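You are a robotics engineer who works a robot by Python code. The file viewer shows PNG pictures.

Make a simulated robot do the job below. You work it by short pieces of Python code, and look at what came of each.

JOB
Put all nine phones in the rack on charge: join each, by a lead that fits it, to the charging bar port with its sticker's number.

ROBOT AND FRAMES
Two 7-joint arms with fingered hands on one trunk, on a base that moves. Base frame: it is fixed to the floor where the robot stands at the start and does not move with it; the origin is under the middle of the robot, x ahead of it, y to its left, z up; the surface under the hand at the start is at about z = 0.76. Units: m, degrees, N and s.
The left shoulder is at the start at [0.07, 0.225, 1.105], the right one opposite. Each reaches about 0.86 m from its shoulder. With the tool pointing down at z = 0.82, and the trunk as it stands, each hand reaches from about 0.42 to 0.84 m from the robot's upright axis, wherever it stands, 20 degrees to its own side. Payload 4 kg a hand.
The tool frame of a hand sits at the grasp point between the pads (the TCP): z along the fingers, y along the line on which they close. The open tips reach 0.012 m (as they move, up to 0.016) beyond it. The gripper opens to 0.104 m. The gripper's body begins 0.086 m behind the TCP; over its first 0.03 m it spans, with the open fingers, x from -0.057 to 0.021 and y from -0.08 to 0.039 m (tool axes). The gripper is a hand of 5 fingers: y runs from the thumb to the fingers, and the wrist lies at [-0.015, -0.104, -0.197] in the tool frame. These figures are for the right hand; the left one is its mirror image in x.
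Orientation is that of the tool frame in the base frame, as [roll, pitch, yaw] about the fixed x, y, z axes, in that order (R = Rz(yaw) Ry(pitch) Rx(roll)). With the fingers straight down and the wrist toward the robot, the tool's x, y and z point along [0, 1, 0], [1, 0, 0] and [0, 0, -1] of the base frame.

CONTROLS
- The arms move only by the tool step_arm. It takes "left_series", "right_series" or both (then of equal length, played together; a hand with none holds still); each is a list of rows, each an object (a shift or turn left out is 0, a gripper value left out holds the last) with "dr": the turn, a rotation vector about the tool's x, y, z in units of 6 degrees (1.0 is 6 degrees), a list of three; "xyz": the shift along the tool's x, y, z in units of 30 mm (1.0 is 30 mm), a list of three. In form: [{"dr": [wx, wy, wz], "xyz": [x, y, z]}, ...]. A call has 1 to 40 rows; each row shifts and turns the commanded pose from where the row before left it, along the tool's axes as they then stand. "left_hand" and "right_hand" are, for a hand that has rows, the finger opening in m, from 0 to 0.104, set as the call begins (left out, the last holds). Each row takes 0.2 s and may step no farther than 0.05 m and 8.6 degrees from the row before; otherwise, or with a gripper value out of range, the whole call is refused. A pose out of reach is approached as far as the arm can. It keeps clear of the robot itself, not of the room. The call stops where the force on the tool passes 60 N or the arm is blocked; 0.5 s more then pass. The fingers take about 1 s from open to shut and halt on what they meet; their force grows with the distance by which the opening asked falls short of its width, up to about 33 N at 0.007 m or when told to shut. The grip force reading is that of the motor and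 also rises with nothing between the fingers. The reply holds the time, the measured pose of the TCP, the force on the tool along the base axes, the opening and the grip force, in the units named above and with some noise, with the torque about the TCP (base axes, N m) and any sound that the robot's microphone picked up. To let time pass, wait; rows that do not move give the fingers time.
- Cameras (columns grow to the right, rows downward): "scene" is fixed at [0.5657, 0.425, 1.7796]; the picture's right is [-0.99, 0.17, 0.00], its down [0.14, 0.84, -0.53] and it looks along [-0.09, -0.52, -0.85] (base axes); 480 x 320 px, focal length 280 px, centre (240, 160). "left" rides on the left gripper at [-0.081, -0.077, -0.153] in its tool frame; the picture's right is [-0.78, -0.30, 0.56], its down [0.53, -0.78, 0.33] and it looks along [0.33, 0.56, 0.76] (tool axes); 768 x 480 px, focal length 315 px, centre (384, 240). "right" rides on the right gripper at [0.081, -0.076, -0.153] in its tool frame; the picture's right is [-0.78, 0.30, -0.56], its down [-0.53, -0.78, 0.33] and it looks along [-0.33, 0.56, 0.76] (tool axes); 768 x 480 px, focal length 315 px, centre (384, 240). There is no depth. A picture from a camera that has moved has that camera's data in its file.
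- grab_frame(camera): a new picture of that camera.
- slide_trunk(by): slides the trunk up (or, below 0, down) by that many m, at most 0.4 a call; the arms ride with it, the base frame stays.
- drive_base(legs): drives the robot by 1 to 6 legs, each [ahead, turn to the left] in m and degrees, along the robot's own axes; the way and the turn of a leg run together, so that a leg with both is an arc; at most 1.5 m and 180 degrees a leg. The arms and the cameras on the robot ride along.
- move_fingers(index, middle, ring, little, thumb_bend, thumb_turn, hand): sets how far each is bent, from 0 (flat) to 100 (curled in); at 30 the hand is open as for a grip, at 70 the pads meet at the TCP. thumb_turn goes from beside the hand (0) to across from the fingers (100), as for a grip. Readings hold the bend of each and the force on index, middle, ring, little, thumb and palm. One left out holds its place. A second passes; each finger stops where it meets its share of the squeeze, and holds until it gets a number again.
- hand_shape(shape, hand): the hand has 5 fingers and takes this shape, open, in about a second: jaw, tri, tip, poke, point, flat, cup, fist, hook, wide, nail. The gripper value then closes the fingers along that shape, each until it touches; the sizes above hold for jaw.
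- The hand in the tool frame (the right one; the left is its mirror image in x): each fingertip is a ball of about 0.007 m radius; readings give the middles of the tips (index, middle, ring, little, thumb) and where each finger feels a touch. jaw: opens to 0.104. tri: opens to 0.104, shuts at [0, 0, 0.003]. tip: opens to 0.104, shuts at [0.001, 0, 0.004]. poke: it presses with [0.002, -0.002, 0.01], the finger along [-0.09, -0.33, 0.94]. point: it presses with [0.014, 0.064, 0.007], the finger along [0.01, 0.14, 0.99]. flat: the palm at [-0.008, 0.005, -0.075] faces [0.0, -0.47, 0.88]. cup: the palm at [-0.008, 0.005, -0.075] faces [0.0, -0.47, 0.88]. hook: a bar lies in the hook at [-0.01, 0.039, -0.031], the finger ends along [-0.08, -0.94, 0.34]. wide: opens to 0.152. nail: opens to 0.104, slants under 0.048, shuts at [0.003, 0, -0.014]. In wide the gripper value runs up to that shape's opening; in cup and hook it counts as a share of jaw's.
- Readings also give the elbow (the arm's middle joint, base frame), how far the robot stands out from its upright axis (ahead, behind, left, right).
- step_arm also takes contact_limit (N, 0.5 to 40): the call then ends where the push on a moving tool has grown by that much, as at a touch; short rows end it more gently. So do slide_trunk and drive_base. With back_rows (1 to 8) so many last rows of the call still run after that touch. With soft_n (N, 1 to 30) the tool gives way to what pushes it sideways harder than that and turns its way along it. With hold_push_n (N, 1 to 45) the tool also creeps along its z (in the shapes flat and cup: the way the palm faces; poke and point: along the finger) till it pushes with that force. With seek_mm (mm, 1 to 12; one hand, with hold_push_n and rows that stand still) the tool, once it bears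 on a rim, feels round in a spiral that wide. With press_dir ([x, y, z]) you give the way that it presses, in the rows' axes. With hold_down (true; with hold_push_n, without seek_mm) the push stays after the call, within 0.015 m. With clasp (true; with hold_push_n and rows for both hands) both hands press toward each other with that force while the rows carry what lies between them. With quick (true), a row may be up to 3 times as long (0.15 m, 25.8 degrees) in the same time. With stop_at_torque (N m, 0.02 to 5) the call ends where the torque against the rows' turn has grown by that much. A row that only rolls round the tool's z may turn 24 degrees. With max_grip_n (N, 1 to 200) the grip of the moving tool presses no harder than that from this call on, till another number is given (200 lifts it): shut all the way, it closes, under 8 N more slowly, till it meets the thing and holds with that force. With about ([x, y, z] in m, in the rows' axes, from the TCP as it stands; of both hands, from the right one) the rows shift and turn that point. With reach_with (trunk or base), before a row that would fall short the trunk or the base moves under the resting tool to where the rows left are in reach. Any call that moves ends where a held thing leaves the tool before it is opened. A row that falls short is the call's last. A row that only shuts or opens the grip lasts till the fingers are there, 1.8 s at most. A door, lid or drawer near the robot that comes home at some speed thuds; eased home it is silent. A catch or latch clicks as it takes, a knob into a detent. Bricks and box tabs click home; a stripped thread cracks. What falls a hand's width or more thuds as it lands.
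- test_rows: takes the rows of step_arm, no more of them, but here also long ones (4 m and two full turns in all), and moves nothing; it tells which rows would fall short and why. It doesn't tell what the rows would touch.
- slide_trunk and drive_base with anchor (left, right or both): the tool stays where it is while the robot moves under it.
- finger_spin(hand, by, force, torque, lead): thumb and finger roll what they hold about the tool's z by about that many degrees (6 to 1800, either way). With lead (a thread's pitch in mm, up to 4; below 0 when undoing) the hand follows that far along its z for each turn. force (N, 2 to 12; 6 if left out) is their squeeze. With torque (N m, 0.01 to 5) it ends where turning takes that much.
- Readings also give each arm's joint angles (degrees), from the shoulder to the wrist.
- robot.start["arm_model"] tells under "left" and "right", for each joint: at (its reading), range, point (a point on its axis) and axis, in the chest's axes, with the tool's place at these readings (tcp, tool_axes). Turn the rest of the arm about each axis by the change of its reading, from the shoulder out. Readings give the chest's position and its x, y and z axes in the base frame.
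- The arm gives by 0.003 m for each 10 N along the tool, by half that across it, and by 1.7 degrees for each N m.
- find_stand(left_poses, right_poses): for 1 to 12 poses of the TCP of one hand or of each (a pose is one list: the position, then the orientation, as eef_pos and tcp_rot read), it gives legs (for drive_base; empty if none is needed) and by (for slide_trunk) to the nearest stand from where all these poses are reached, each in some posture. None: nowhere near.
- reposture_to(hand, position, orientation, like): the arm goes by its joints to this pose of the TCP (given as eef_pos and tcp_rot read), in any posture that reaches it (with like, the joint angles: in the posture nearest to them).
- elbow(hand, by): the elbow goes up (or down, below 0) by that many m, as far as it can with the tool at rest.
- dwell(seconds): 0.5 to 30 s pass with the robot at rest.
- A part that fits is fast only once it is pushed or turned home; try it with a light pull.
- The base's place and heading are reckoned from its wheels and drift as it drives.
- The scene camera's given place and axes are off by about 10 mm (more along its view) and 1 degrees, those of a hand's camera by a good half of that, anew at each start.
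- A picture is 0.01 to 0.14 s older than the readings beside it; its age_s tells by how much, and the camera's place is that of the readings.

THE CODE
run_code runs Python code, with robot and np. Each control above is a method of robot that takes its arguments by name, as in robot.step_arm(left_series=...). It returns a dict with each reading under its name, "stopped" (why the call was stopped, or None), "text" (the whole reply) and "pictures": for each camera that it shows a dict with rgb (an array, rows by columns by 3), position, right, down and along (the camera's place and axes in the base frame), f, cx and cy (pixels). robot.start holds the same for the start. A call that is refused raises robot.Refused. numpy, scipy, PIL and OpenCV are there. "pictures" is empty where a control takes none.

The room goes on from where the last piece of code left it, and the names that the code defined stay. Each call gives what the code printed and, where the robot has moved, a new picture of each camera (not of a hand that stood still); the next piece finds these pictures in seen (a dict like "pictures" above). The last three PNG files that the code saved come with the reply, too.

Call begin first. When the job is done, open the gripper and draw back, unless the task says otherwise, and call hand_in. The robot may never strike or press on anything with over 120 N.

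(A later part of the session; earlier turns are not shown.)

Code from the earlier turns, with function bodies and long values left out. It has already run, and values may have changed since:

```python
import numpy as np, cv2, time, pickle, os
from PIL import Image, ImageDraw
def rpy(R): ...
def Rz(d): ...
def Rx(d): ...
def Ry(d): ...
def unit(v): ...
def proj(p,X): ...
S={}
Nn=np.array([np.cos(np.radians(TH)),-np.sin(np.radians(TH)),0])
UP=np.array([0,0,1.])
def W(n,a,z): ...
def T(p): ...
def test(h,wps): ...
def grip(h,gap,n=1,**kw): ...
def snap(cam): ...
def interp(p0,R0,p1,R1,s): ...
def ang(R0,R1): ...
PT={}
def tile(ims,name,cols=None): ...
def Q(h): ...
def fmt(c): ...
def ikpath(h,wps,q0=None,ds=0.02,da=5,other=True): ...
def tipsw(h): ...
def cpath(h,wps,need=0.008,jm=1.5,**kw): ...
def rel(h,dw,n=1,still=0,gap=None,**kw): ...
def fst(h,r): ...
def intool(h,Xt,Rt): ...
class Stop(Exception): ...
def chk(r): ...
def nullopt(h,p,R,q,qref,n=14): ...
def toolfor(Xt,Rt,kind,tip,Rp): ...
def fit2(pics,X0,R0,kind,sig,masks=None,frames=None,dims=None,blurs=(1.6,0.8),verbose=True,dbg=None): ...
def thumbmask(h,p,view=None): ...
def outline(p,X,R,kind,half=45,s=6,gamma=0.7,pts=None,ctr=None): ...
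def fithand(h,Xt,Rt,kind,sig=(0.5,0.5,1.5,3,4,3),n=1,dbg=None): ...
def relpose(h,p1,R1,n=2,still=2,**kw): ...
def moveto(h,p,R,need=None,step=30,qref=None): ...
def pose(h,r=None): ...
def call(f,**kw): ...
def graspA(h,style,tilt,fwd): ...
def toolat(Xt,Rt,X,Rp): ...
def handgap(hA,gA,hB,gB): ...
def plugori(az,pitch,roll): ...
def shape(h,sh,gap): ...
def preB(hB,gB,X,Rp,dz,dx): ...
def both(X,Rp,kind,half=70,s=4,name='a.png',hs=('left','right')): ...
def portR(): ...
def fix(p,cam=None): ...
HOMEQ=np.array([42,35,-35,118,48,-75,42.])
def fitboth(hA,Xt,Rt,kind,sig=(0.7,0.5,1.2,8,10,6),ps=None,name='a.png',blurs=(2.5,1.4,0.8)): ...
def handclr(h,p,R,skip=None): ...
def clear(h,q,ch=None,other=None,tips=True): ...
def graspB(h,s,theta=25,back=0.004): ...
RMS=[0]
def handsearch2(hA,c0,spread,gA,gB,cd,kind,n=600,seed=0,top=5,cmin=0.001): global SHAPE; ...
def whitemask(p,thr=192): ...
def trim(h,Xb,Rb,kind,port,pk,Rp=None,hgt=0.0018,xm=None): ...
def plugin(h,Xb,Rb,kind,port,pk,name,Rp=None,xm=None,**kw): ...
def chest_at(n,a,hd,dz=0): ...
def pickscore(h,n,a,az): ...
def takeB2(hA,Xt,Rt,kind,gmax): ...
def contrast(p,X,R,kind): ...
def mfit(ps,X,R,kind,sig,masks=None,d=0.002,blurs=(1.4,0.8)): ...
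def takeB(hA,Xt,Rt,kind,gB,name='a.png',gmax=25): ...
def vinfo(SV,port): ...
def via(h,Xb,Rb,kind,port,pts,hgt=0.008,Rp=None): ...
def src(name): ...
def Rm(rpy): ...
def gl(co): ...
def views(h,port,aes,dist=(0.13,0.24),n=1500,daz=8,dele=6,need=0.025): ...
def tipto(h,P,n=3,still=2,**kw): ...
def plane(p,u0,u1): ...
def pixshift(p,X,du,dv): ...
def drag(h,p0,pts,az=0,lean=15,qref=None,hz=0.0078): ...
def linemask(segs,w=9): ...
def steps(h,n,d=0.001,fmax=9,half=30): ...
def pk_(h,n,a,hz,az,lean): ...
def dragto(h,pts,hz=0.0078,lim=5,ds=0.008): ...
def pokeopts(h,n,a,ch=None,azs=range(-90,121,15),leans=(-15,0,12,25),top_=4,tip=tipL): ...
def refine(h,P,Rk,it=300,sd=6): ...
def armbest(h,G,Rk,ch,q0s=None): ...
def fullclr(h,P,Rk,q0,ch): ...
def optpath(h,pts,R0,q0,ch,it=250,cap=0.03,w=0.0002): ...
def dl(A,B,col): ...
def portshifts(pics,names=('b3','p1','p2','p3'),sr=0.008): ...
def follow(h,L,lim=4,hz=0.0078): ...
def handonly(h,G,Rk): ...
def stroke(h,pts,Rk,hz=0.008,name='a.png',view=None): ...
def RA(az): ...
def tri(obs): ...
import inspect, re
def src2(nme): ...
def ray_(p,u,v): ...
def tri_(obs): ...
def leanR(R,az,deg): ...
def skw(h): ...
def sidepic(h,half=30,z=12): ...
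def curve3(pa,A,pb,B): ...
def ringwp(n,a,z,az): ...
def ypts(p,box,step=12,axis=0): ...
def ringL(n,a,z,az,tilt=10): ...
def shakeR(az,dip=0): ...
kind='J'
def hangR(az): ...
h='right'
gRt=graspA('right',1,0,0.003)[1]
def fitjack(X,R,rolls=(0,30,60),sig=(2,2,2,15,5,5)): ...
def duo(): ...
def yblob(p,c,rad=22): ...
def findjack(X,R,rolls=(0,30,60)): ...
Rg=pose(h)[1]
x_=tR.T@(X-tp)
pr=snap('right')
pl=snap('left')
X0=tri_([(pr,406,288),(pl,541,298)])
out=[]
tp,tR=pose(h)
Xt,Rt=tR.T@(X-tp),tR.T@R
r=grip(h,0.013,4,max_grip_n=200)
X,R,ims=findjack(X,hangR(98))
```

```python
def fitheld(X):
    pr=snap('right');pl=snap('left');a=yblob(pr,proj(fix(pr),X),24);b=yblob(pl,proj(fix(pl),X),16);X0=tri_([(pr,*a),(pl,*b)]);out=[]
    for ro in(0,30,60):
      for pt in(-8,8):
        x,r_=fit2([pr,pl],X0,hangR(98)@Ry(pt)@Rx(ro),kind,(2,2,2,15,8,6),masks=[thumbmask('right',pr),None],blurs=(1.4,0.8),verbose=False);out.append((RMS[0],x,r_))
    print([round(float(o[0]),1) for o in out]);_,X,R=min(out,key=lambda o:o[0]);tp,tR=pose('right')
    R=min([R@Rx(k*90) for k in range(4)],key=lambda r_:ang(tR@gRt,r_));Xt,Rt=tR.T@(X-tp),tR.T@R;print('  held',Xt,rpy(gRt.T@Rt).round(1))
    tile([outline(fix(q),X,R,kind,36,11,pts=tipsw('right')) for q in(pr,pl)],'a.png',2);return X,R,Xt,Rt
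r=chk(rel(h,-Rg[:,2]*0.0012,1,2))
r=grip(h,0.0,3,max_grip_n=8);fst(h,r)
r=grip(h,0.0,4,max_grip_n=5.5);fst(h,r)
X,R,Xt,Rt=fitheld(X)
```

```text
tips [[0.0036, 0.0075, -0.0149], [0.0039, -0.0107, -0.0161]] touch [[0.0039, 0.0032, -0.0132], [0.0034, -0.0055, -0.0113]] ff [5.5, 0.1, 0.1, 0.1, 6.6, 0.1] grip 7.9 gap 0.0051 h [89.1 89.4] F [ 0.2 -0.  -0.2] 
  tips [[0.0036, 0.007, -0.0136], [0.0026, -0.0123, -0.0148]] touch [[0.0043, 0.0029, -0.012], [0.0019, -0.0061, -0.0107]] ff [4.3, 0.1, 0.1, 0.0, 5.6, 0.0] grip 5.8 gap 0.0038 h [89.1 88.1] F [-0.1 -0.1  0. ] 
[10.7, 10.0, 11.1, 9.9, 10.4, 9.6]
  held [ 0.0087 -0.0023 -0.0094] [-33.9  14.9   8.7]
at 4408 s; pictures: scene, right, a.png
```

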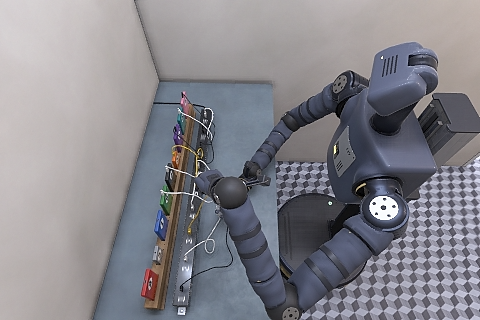

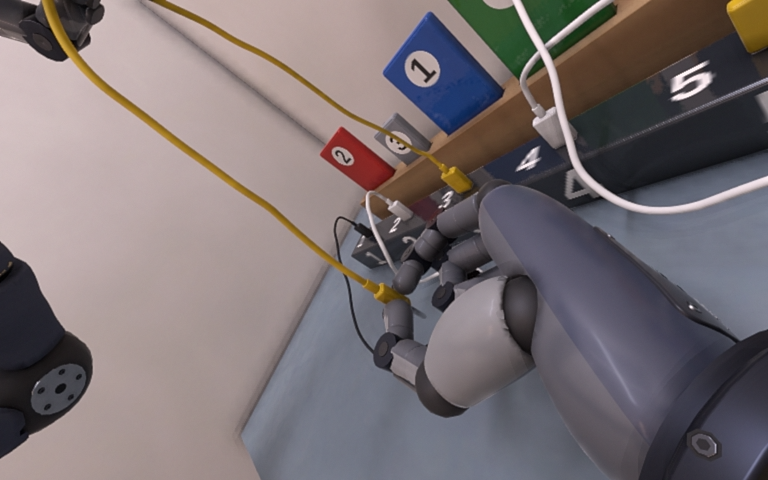

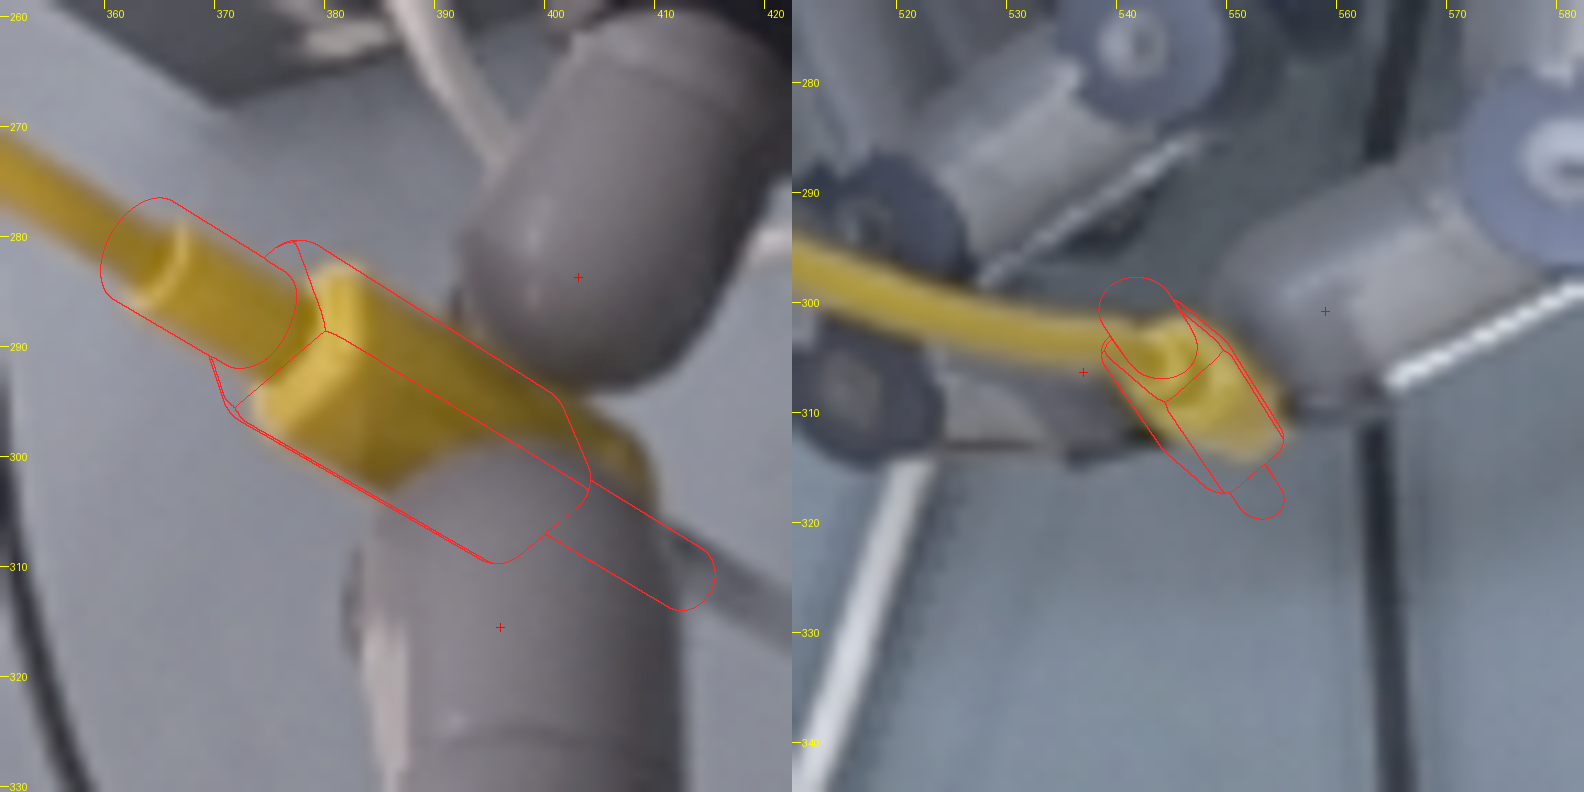

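```python
r=call(robot.dwell,seconds=2.0);fst(h,r)
pr=snap('right');pl=snap('left');A_=tri_([(pr,378.5,289.5),(pl,545,305.5)]);X0=A_-UP*0.011;out=[]
for ro in(-30,0,30):
    x,r_=fit2([pr,pl],X0,hangR(98)@Rx(ro),kind,(1.2,1.2,1.2,15,6,5),masks=[thumbmask('right',pr),None],blurs=(1.2,0.8),verbose=False);out.append((RMS[0],x,r_))
print([round(float(o[0]),1) for o in out]);_,X,R=min(out,key=lambda o:o[0]);tp,tR=pose('right')
R=min([R@Rx(k*90) for k in range(4)],key=lambda r_:ang(tR@gRt,r_));Xt,Rt=tR.T@(X-tp),tR.T@R;print('  held',Xt,rpy(gRt.T@Rt).round(1))
tile([outline(fix(q),X,R,kind,36,11,pts=tipsw('right')) for q in(pr,pl)],'a.png',2)
```

```text
tips [[0.0036, 0.007, -0.0136], [0.0026, -0.0123, -0.0148]] touch [[0.0042, 0.0036, -0.0116], [0.0017, -0.0063, -0.0098]] ff [4.1, 0.0, 0.0, 0.0, 5.5, 0.1] grip 6.1 gap 0.0038 h [89.1 88.1] F [ 0.1 -0.2 -0.2] 
[7.0, 7.0, 7.0]
  held [ 0.0056 -0.0028 -0.0107] [-29.9   4.1   4.3]
at 4410 s; pictures: scene, a.png
```

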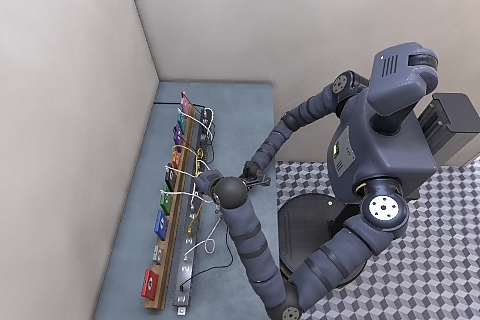

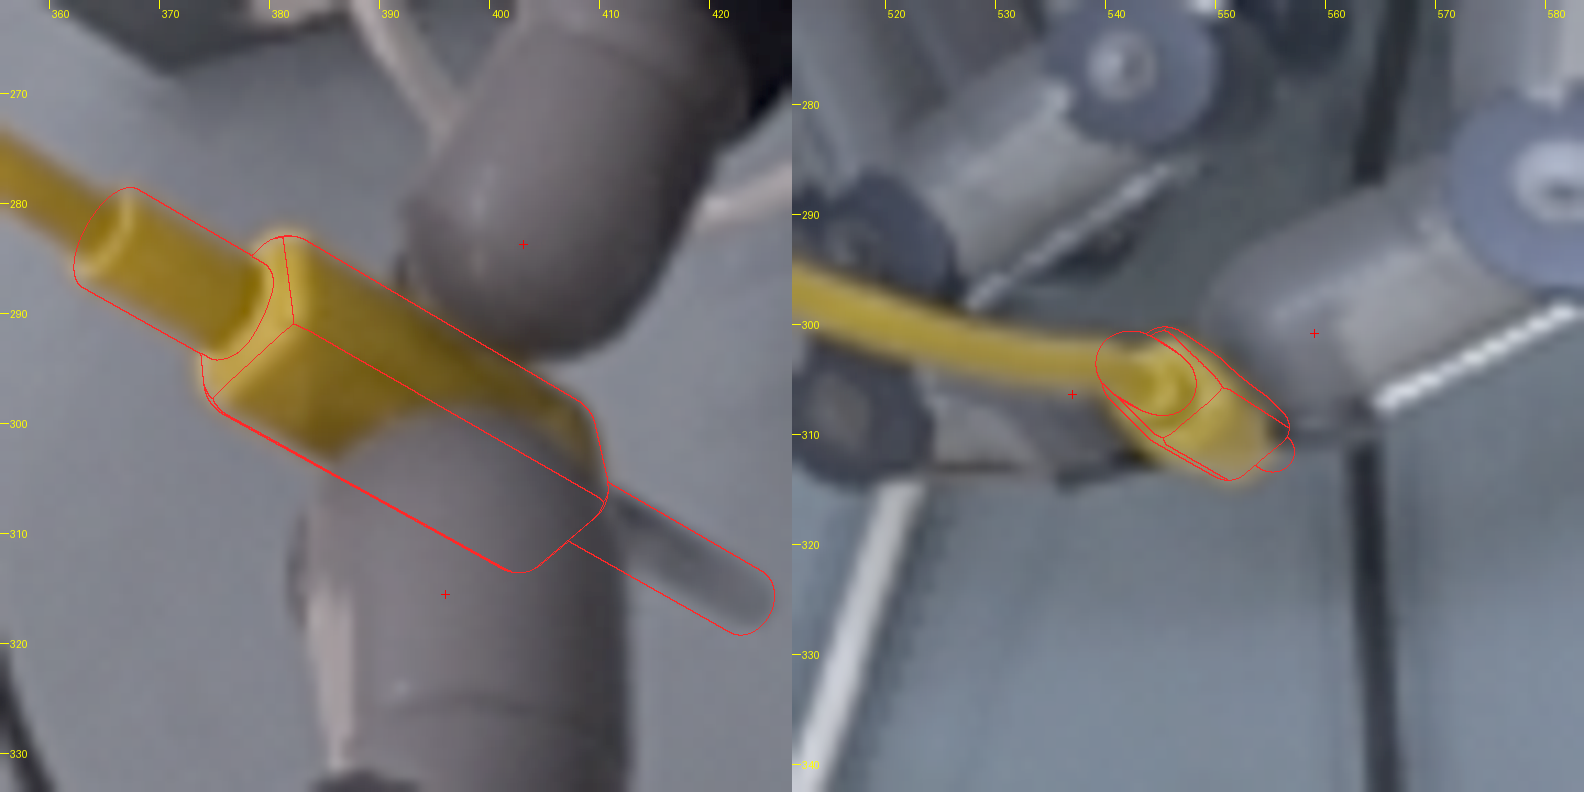

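```python
for nme in['handsearch2','plugori']:
    try: print(src(nme)[1])
    except Exception as e: print(src2(nme))
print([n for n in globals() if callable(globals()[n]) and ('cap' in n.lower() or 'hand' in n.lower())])
```

```text
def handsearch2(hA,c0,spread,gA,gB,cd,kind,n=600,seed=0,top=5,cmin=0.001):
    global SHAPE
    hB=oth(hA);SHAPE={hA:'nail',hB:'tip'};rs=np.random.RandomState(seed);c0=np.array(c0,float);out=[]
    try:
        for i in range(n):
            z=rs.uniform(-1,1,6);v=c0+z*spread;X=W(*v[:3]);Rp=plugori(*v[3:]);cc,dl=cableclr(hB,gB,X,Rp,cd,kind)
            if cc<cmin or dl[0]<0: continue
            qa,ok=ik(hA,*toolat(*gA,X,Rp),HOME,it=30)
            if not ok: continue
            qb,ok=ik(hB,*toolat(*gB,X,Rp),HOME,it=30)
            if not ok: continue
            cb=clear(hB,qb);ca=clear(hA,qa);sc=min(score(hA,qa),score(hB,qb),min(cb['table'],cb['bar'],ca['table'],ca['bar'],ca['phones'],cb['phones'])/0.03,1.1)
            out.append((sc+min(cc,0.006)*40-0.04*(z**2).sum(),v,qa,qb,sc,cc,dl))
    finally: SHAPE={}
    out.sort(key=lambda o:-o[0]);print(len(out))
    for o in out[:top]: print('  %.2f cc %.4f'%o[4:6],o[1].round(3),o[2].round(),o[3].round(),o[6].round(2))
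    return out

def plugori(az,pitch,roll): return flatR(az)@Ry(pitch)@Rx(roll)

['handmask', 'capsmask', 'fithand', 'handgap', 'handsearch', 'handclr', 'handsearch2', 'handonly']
at 4410 s; pictures: none, as the robot has not moved
```

```python
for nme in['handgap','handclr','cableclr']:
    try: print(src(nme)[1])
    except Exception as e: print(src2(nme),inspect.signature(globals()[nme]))
```

```text
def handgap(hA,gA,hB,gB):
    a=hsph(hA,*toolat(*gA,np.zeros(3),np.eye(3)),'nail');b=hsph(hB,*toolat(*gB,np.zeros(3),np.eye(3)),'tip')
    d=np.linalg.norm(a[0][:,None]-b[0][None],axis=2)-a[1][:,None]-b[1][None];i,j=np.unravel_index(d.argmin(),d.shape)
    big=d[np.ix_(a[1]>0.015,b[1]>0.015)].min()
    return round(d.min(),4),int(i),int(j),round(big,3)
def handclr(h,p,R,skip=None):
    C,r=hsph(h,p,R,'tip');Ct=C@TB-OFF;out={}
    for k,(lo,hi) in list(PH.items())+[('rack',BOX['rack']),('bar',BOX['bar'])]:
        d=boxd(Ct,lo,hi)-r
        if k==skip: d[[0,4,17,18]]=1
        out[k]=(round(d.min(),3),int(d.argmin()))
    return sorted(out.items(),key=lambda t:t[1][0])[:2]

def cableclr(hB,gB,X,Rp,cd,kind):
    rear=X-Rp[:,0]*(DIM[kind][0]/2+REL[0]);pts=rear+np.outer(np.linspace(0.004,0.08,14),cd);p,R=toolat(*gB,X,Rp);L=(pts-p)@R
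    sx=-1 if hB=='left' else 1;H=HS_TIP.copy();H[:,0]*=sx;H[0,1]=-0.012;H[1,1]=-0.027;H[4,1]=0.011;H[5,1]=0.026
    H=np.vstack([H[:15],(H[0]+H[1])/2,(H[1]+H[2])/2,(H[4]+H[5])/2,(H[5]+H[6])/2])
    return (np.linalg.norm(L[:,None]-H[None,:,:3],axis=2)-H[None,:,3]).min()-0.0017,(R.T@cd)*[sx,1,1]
at 4410 s; pictures: none, as the robot has not moved
```

```python
gA0=graspA('right',1,0,0.003)
print('nominal',handgap('right',gA0,'left',graspB('left',1,15,0.003)),handgap('right',gA0,'left',graspB('left',1,15,0.005)))
for dr in(0,15,30):
    print(dr,[(b,handgap('right',(Xt,Rt@Rx(dr)),'left',graspB('left',1,15,b))) for b in(0.003,0.005)])
print('other flats',[(b,handgap('right',(Xt,Rt@Rx(90)),'left',graspB('left',1,15,b))) for b in(0.003,0.005)])
port,pk=PT['p3'];print(T(port),pk)
for yaw in(-30,-15,0,15,30,45):
    Rp_=Rz(yaw)@portR();pi,Ri=toolfor(*graspB('left',1,15,0.005),kind,port+[0,0,-0.014],Rp_)
    qs=nullopt('left',pi,Ri,np.array(HOMEQ,float),np.array(HOMEQ,float));print(yaw,handclr('left',pi,Ri,skip='p3'),qs[0].round() if qs else None,fmt(clear('left',qs[0])) if qs else '')
```

```text
nominal (np.float64(0.0061), 4, 4, np.float64(0.065)) (np.float64(0.0067), 4, 4, np.float64(0.067))
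0 [(0.003, (np.float64(-0.0001), 18, 4, np.float64(0.054))), (0.005, (np.float64(0.0007), 18, 4, np.float64(0.055)))]
15 [(0.003, (np.float64(0.0044), 8, 4, np.float64(0.058))), (0.005, (np.float64(0.0052), 4, 4, np.float64(0.059)))]
30 [(0.003, (np.float64(0.0059), 0, 4, np.float64(0.061))), (0.005, (np.float64(0.0064), 0, 4, np.float64(0.062)))]
other flats [(0.003, (np.float64(-0.0091), 17, 4, np.float64(0.039))), (0.005, (np.float64(-0.0079), 17, 4, np.float64(0.041)))]
[0.739  0.3233 0.8804] J
-30 [(3, (np.float64(0.012), 4)), (2, (np.float64(0.019), 2))] [ 67.  32. -36.  50.  75. -78. -21.] {'table': 0.146, 'bar': 0.114, 'rack': 0.076, 'phones': 0.019, 'wall': 0.132, 'body': 0.267, 'soft': 0.041}
-15 [(2, (np.float64(0.013), 10)), (3, (np.float64(0.013), 4))] [ 65.  38. -43.  63.  72. -70.   2.] {'table': 0.146, 'bar': 0.113, 'rack': 0.076, 'phones': 0.013, 'wall': 0.144, 'body': 0.278, 'soft': 0.037}
0 [(2, (np.float64(0.006), 10)), (3, (np.float64(0.014), 4))] [ 62.  39. -43.  72.  60. -69.  24.] {'table': 0.146, 'bar': 0.112, 'rack': 0.076, 'phones': 0.006, 'wall': 0.148, 'body': 0.279, 'soft': 0.036}
15 [(2, (np.float64(0.006), 10)), (3, (np.float64(0.013), 4))] [ 60.  39. -43.  79.  47. -73.  44.] {'table': 0.146, 'bar': 0.112, 'rack': 0.076, 'phones': 0.006, 'wall': 0.151, 'body': 0.276, 'soft': 0.036}
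30 [(2, (np.float64(0.01), 9)), (3, (np.float64(0.012), 4))] [ 53.  29. -28.  82.  25. -85.  53.] {'table': 0.126, 'bar': 0.113, 'rack': 0.076, 'phones': 0.01, 'wall': 0.157, 'body': 0.241, 'soft': 0.036}
45 [(3, (np.float64(0.01), 4)), (2, (np.float64(0.017), 9))] [ 66.  37. -55.  82.  33. -85.  82.] {'table': 0.146, 'bar': 0.114, 'rack': 0.076, 'phones': 0.016, 'wall': 0.164, 'body': 0.275, 'soft': 0.037}
at 4410 s; pictures: none, as the robot has not moved
```

```python
wps=[ringL(0.54,0.24,1.0,15),ringL(0.53,0.29,0.92,0)]
qs,m=ikpath('left',wps);print(fmt(m),qs[-1].round())
r=cpath('left',wps,ds=0.008,da=3,still=2,contact_limit=2.5);fst('left',r);fst('right',r)
i0=Image.fromarray(snap('left')['rgb'])
r=grip('left',0.08,6,max_grip_n=200);i1=Image.fromarray(snap('left')['rgb']);fst('right',r)
tile([i0,i1],'a.png',2);Image.fromarray(snap('right')['rgb']).save('b.png')
```

```text
{'table': 0.163, 'bar': 0.153, 'rack': 0.17, 'phones': 0.156, 'wall': 0.096, 'body': 0.219, 'other': 0.088, 'jm': 22.267} [ 44.  52. -29. 104.  94. -87. -56.]
  tips [[-0.0042, 0.0033, -0.0134], [-0.0021, -0.0055, -0.0136]] touch [] ff [0.0, 0.0, 0.0, 0.0, 0.1, 0.0] grip 3.3 gap 0.0002 h [152.9 153.4] F [-0.5 -0.  -0.3] 
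  tips [[0.0036, 0.007, -0.0136], [0.0026, -0.0123, -0.0148]] touch [[0.0033, 0.0028, -0.0118], [0.0033, -0.0067, -0.0102]] ff [4.1, 0.0, 0.1, 0.0, 5.6, 0.0] grip 5.4 gap 0.0038 h [89.1 88.1] F [-0.5 -0.4 -0.1] 
  tips [[0.0036, 0.007, -0.0136], [0.0026, -0.0123, -0.0148]] touch [[0.004, 0.0029, -0.0123], [0.0028, -0.0061, -0.0095]] ff [4.1, 0.0, 0.0, 0.0, 5.6, 0.0] grip 5.4 gap 0.0038 h [89.1 88.1] F [-0.1 -0.1  0. ]
at 4420 s; pictures: scene, left, a.png, b.png
```

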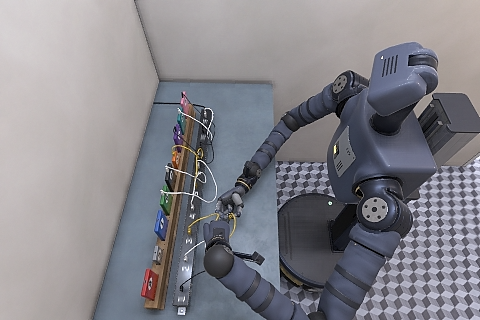

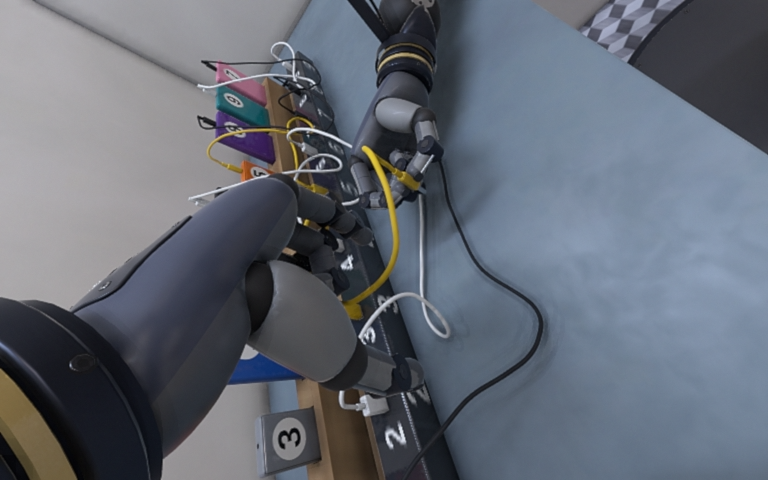

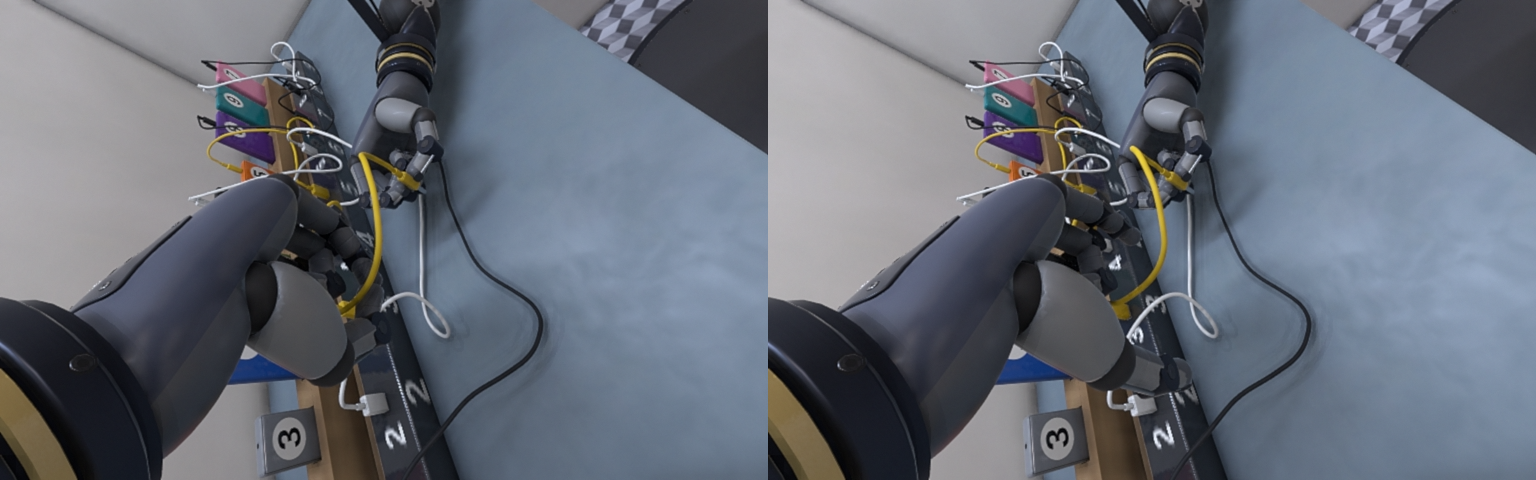

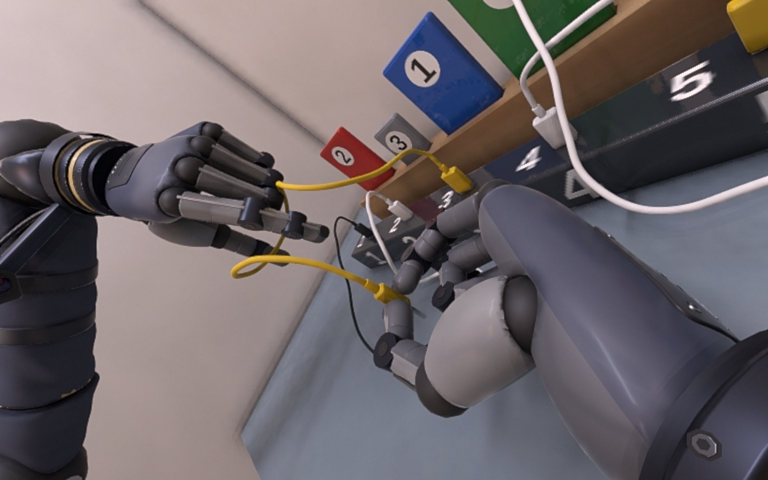

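```python
r=rel('left',W(0,0.015,0.09),10,1,contact_limit=2);fst('left',r);fst('right',r)
Image.fromarray(snap('right')['rgb']).save('b.png')
```

```text
tips [[-0.0001, 0.0469, 0.0042], [-0.0002, -0.0476, 0.0024]] touch [] ff [0.0, 0.0, 0.1, 0.1, 0.1, 0.0] grip 0.0 gap 0.0817 h [226.8 228.2] F [-1.   0.3 -0.5] 
  tips [[0.0036, 0.007, -0.0136], [0.0026, -0.0123, -0.0148]] touch [[0.0036, 0.0041, -0.0114], [0.0024, -0.006, -0.0098]] ff [4.1, 0.0, 0.0, 0.0, 5.5, 0.0] grip 5.7 gap 0.0038 h [89.1 88.1] F [-0.2 -0.4  0. ]
at 4424 s; pictures: scene, left, b.png
```

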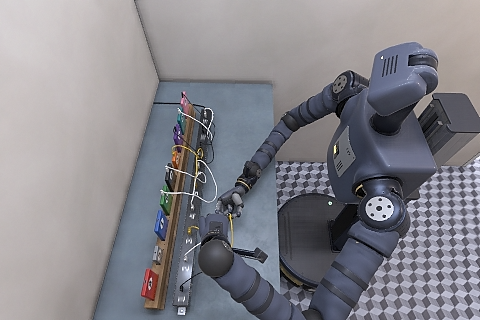

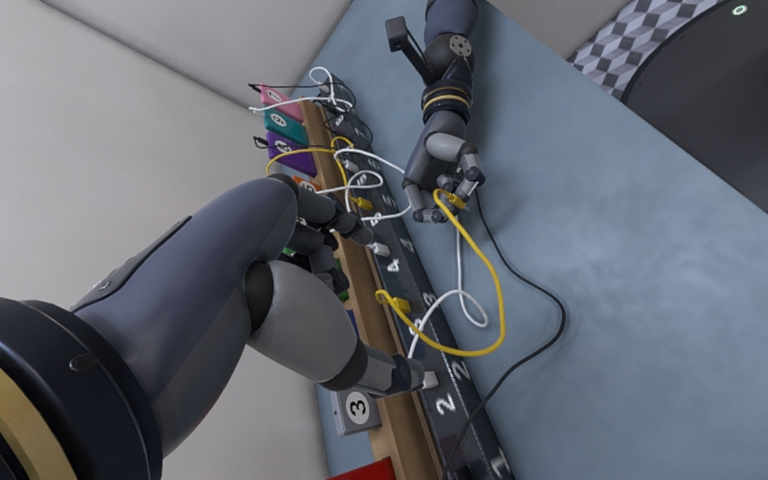

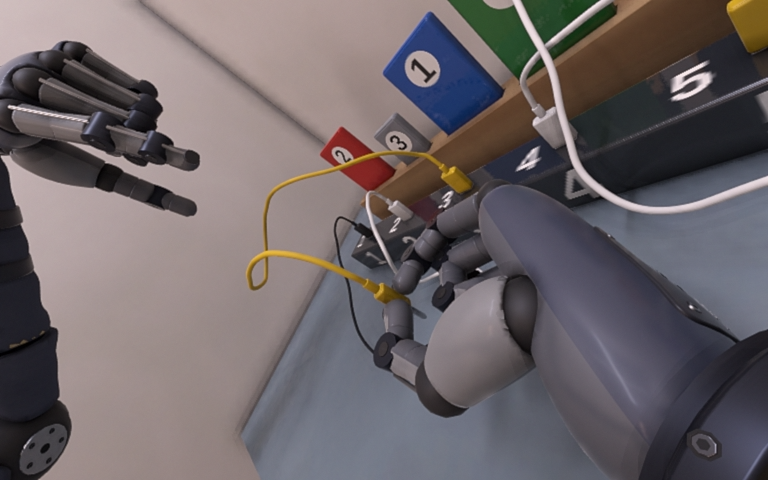

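```python
hA,hB='right','left';Rt0=Rt.copy();RtB=Rt@Rx(12);gB=graspB(hB,1,15,0.005)
shape(hB,'tip',0.024)
o=handsearch2(hA,[0.52,0.11,0.93,-42,8,55],np.array((0.02,0.04,0.02,12,12,10)),(Xt,RtB),gB,unit(-UP+0.3*Nn),kind,n=200,top=2)[0]
_,v,qa,qb=o[:4]
pH,RH=toolat(Xt,RtB,W(*v[:3]),plugori(*v[3:]));p0_,R0_=pose(hA)
wps=[(p0_+W(-0.01,-0.02,0.04),interp(p0_,R0_,pH,RH,0.15)[1]),((p0_+pH)/2+W(-0.01,0,0.025),interp(p0_,R0_,pH,RH,0.55)[1]),(pH,RH)]
qs,m=ikpath(hA,wps);print(fmt(m),[q.round() for q in qs]);print(test(hA,wps)[:80],ang(R0_,RH))
```

```text
200
  1.07 cc 0.0049 [  0.505   0.083   0.912 -30.702  -3.907  48.572] [ 16.  32. -46. 117.   9.   1.  24.] [ 17.  49. -45. 116.  -3.  26.   0.] [ 0.56 -0.75  0.34]
  0.96 cc 0.0058 [  0.54    0.075   0.941 -47.078   1.794  58.25 ] [  3.  11. -31. 116. -26.   0.  43.] [ 75.  54. -99. 105.  20.  40.  -4.] [ 0.62 -0.68  0.4 ]
{'table': 0.019, 'bar': 0.08, 'rack': 0.145, 'phones': 0.175, 'wall': 0.192, 'body': 0.099, 'other': 0.136, 'jm': 26.763} [array([ 20.,  18., -49., 106.,  48., -14.,  57.]), array([ 18.,  23., -47., 114.,  29., -11.,  41.]), array([ 17.,  32., -46., 117.,  10.,   1.,  23.])]
every row is in reach
right fingertips at the last pose, as now bent (base frame 93.32988902948304
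at 4427 s; pictures: scene, left
```

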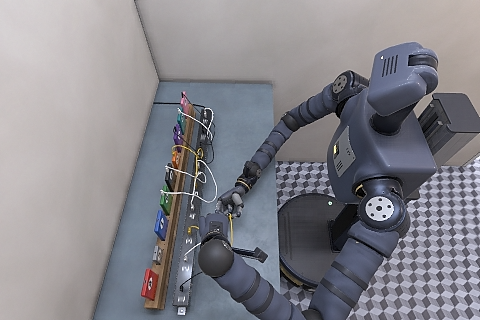

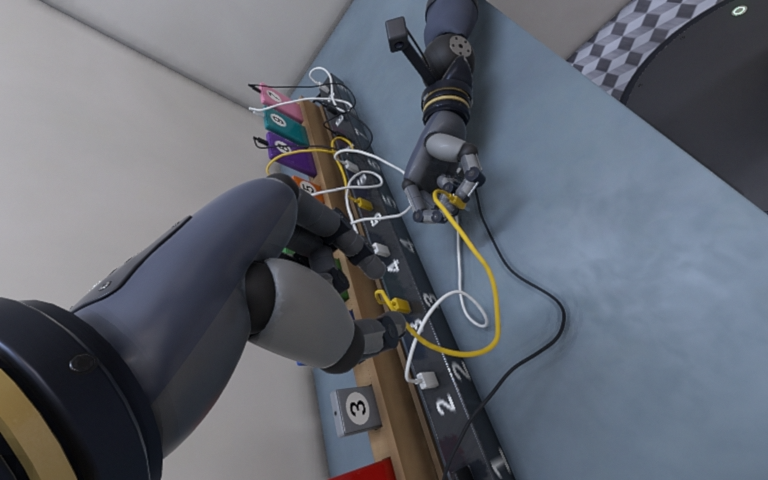

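```python
r=chk(cpath(hA,wps,ds=0.01,da=3,still=2));fst(hA,r);print(Q(hA).round())
if min(S[hA+'_finger forces'][0],S[hA+'_finger forces'][4])<0.5: raise Stop('lost')
Xt,Rt,p=fithand(hA,Xt,Rt,kind,sig=(0.5,0.3,0.5,3,4,3));print(Xt,rpy(gRt.T@Rt).round(1))
outline(p,*intool(hA,Xt,Rt),kind,45,7).save('a.png');Image.fromarray(snap('left')['rgb']).save('b.png')
```

```text
tips [[0.0036, 0.007, -0.0136], [0.0026, -0.0123, -0.0148]] touch [[0.0038, 0.0036, -0.012], [0.004, -0.0062, -0.0101]] ff [4.0, 0.0, 0.0, 0.0, 5.7, 0.0] grip 5.5 gap 0.0038 h [162.1 144.8] F [-0.3 -0.4 -0.4] 
[ 17.  32. -46. 117.  10.   1.  23.]
fit2 J x -0.3(0.1) y -0.2(0.2) z -0.2(0.1) R -2.5(0.9) P -2.8(0.2) Y -3.2(0.3) rms 9.6 
[ 0.0059 -0.0032 -0.0106] [-32.4   0.1   3.1]
at 4434 s; pictures: scene, right, a.png, b.png
```

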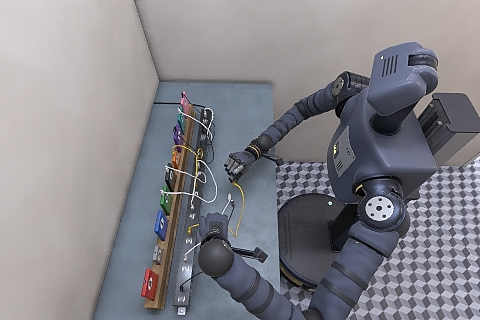

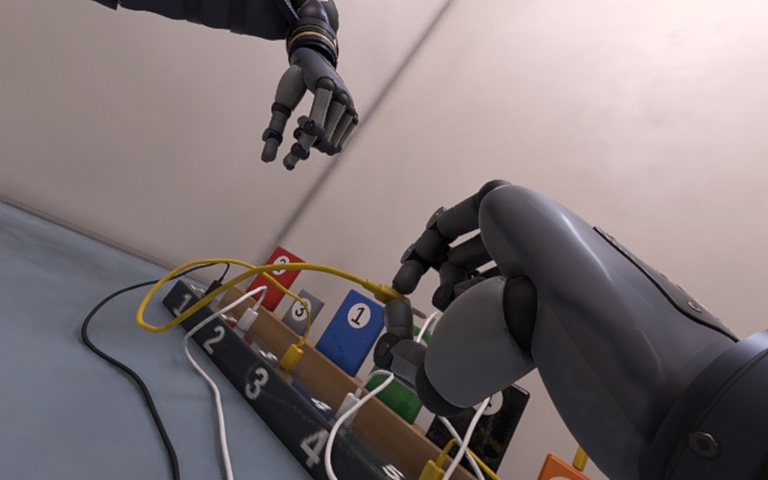

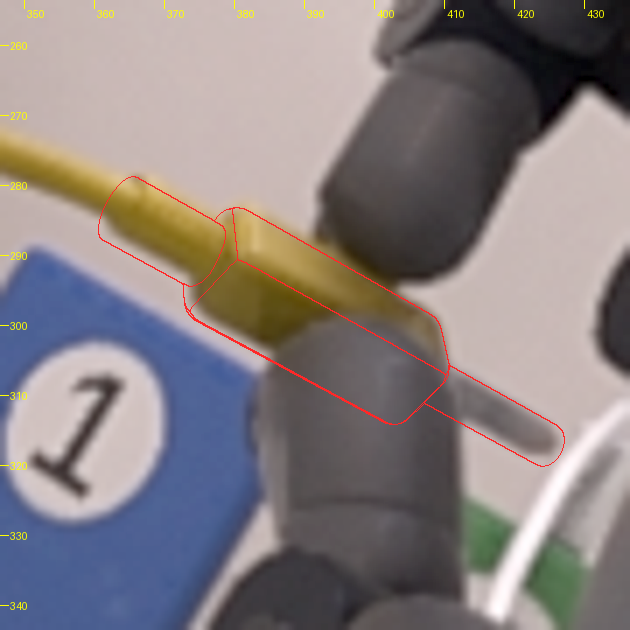

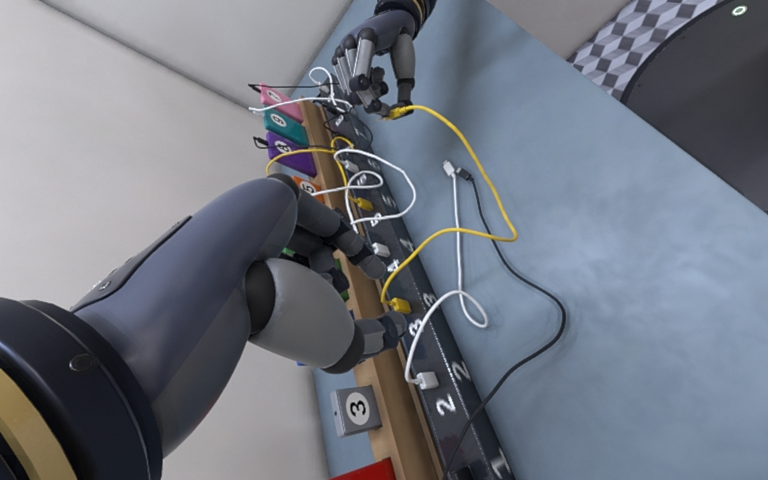

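```python
gB2=(gB[0],gB[1]@Rx(-14))
X,Rp=intool(hA,Xt,Rt)
moveto(hB,*preB(hB,gB2,X,Rp,0.07,0.04),qref=qb,need={'other':0.025})
chk(relpose(hB,*preB(hB,gB2,X,Rp,0.03,0.012),n=6,still=2));fst(hA,S);print(Q(hB).round())
Xt,Rt=fitboth(hA,Xt,Rt,kind,sig=(0.7,0.5,0.8,5,5,4),blurs=(1.4,0.8))[:2];print(Xt,rpy(gRt.T@Rt).round(1))
```

```text
tips [[0.0036, 0.007, -0.0136], [0.0026, -0.0123, -0.0148]] touch [[0.0039, 0.0028, -0.0122], [0.0024, -0.0062, -0.01]] ff [4.1, 0.0, 0.0, 0.0, 5.7, 0.0] grip 5.4 gap 0.0038 h [162.3 145.1] F [ 0.5  0.  -0.1] 
[ 14.  53. -40. 117.  -6.  33.   8.]
fit2 J x -0.1(0.1) y 0.2(0.0) z -0.2(0.0) R 0.7(0.8) P -0.7(0.2) Y -0.6(0.2) rms 9.3 
[ 0.006  -0.0031 -0.0104] [-31.7  -0.9   2.9]
at 4446 s; pictures: scene, left, a.png
```

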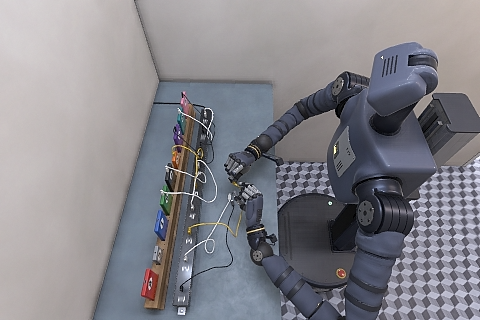

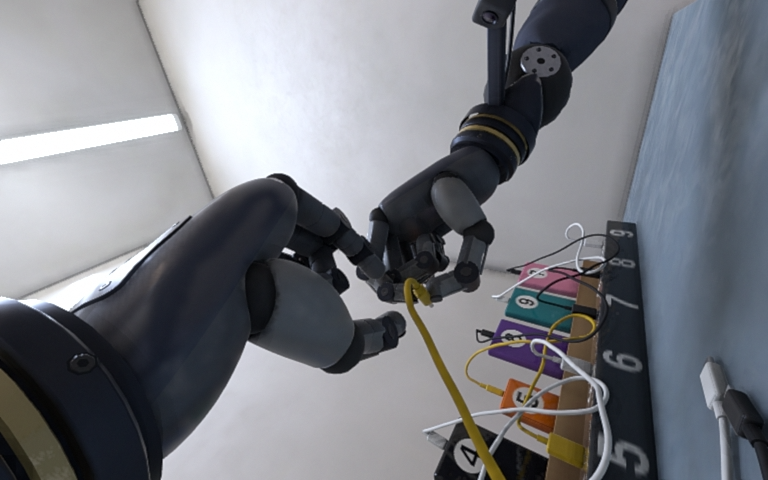

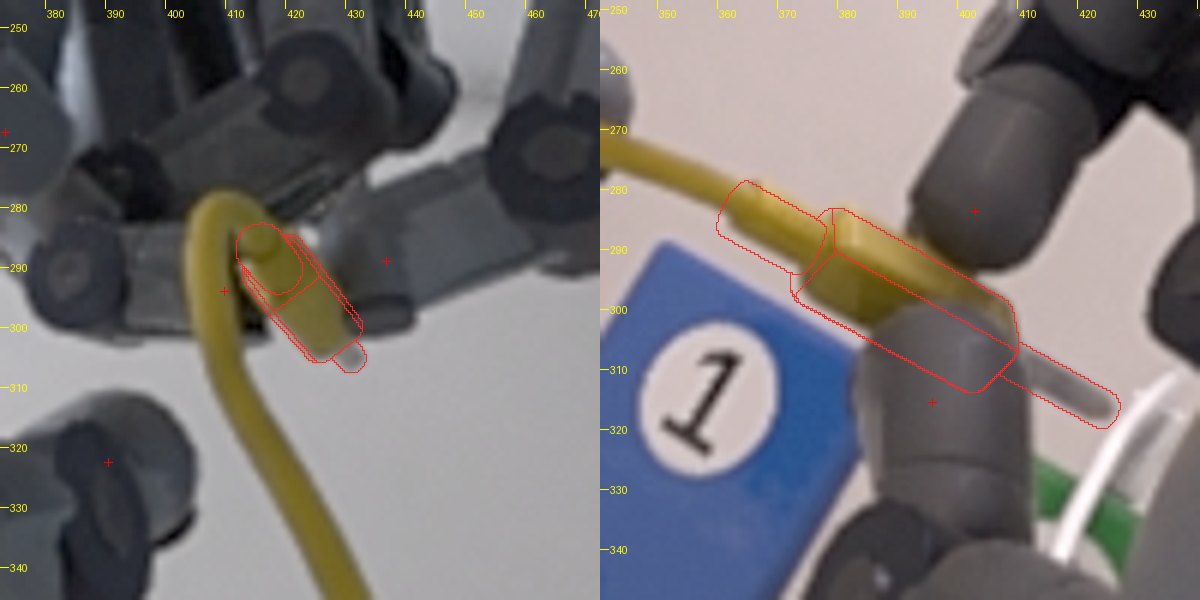

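```python
X,Rp=intool(hA,Xt,Rt)
r=chk(relpose(hB,*preB(hB,gB2,X,Rp,0.0,0.0),n=7,still=2));print(r['left_finger forces'],r['right_finger forces'])
r=grip(hB,0.014,3);fst(hB,r);ps,im1=both(X,Rp,kind,36,11,None)
print('B tips in jack axes',((Rp@Rx(14)).T@(tipsw('left')-X).T).T.round(4)*1e3)
tile(im1,'a.png',2)
```

```text
[0.0, 0.0, 0.0, 0.1, 0.0, 0.0] [4.0, 0.1, 0.0, 0.1, 5.8, 0.0]
  tips [[-0.0005, 0.0098, 0.0032], [-0.0002, -0.0094, 0.0018]] touch [[-0.0011, 0.0052, 0.0044], [0.0, -0.0032, 0.0017]] ff [3.6, 0.0, 0.0, 0.0, 2.9, 0.1] grip 2.6 gap 0.0102 h [157.6 145.5] F [-0.1  0.6  0.1] 
B tips in jack axes [[-4.8  0.1  9.5]
 [-6.1  0.7 -9.7]]
at 4449 s; pictures: scene, left, a.png
```

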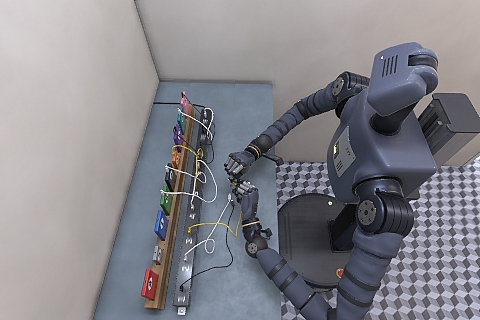

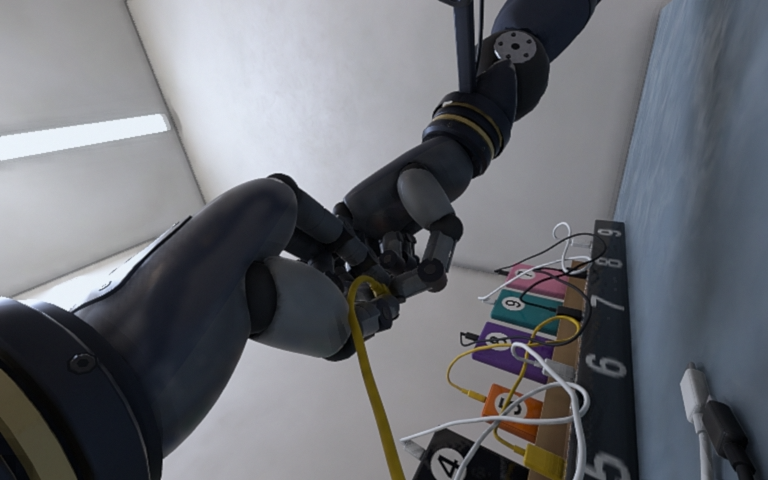

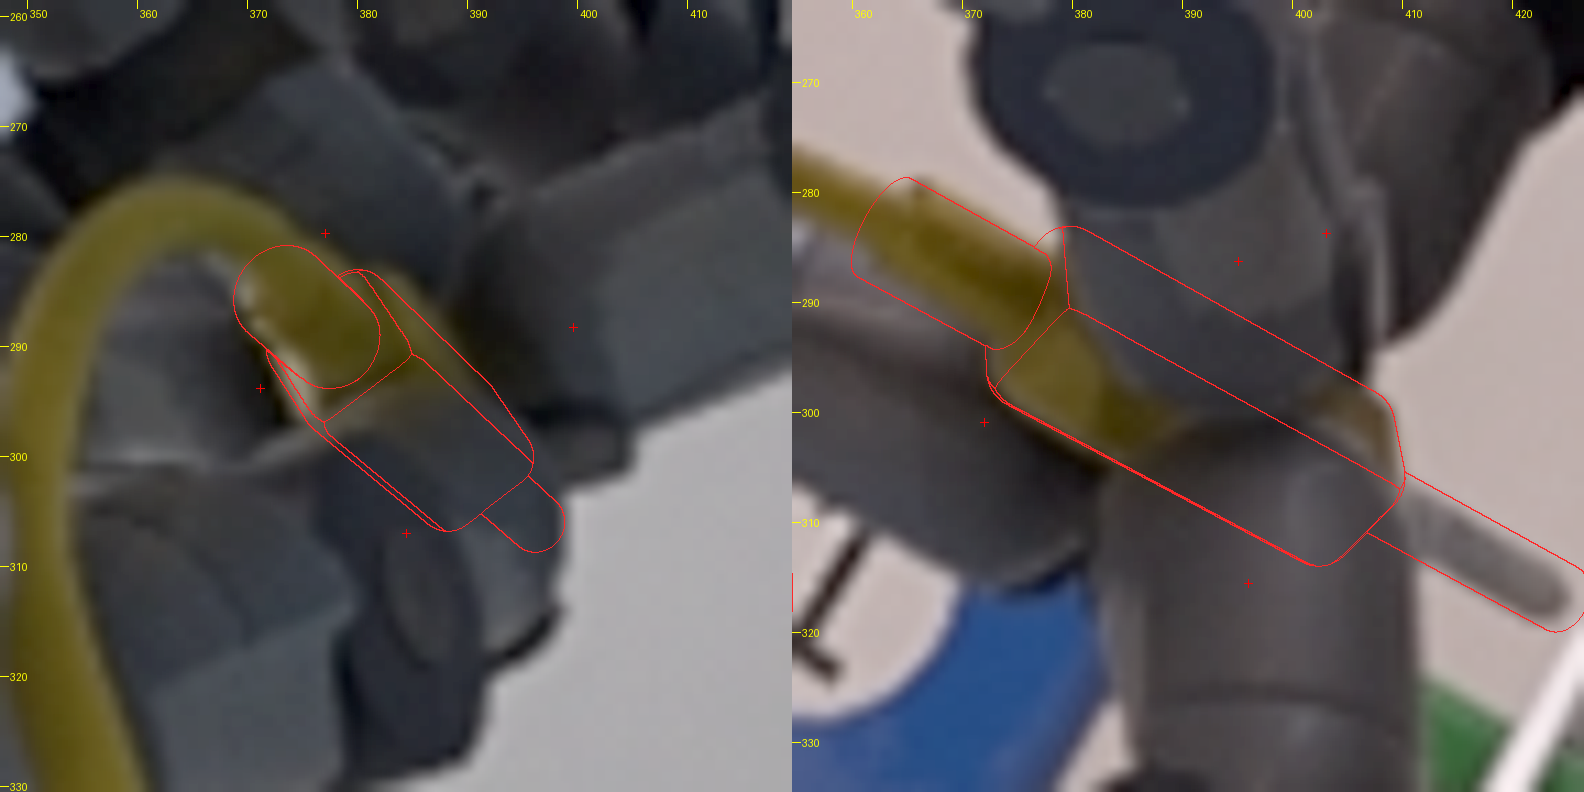

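```python
r=grip(hB,0.0,5,max_grip_n=7)
if r['stopped']: r=chk(grip(hB,0.0,4,max_grip_n=7))
fst(hB,r);fst(hA,r);print('skew %.1f'%skw(hB))
ps,im1=both(X,Rp,kind,36,6,None)
ff=r['left_finger forces']
if min(ff[0],ff[4])>4 and abs(skw(hB))<12:
    p_,R_=pose(hB);Xb,Rb=R_.T@(X-p_),R_.T@Rp@Rx(14)
    r=grip(hA,0.028,4,max_grip_n=200);fst(hB,r);print('skew %.1f'%skw(hB))
    im1+=both(*intool(hB,Xb,Rb),kind,36,6,None)[1]
tile(im1,'a.png',4)
```

```text
tips [[-0.0005, 0.0094, 0.0028], [0.0003, -0.0093, 0.0017]] touch [[-0.0009, 0.0051, 0.0042], [-0.0006, -0.0041, 0.0033]] ff [6.2, 0.0, 0.1, 0.0, 5.9, 0.0] grip 7.0 gap 0.0091 h [157.4 145.9] F [-1.4  0.9  0. ] 
  tips [[0.0036, 0.007, -0.0136], [0.0026, -0.0123, -0.0148]] touch [[0.0044, 0.0024, -0.0133], [0.0042, -0.0063, -0.0103]] ff [4.6, 0.0, 0.0, 0.0, 6.2, 0.0] grip 5.1 gap 0.0037 h [162.4 145.1] F [ 1.3 -1.2  0.3] 
skew 2.4
  tips [[-0.0005, 0.0094, 0.0028], [0.0003, -0.0093, 0.0017]] touch [[-0.0015, 0.0045, 0.0027], [-0.0006, -0.0037, 0.0024]] ff [5.4, 0.1, 0.1, 0.1, 5.3, 0.0] grip 6.9 gap 0.0092 h [157.2 145.8] F [-0.2  0.3 -0. ] 
skew 2.4
at 4452 s; pictures: scene, right, a.png
```

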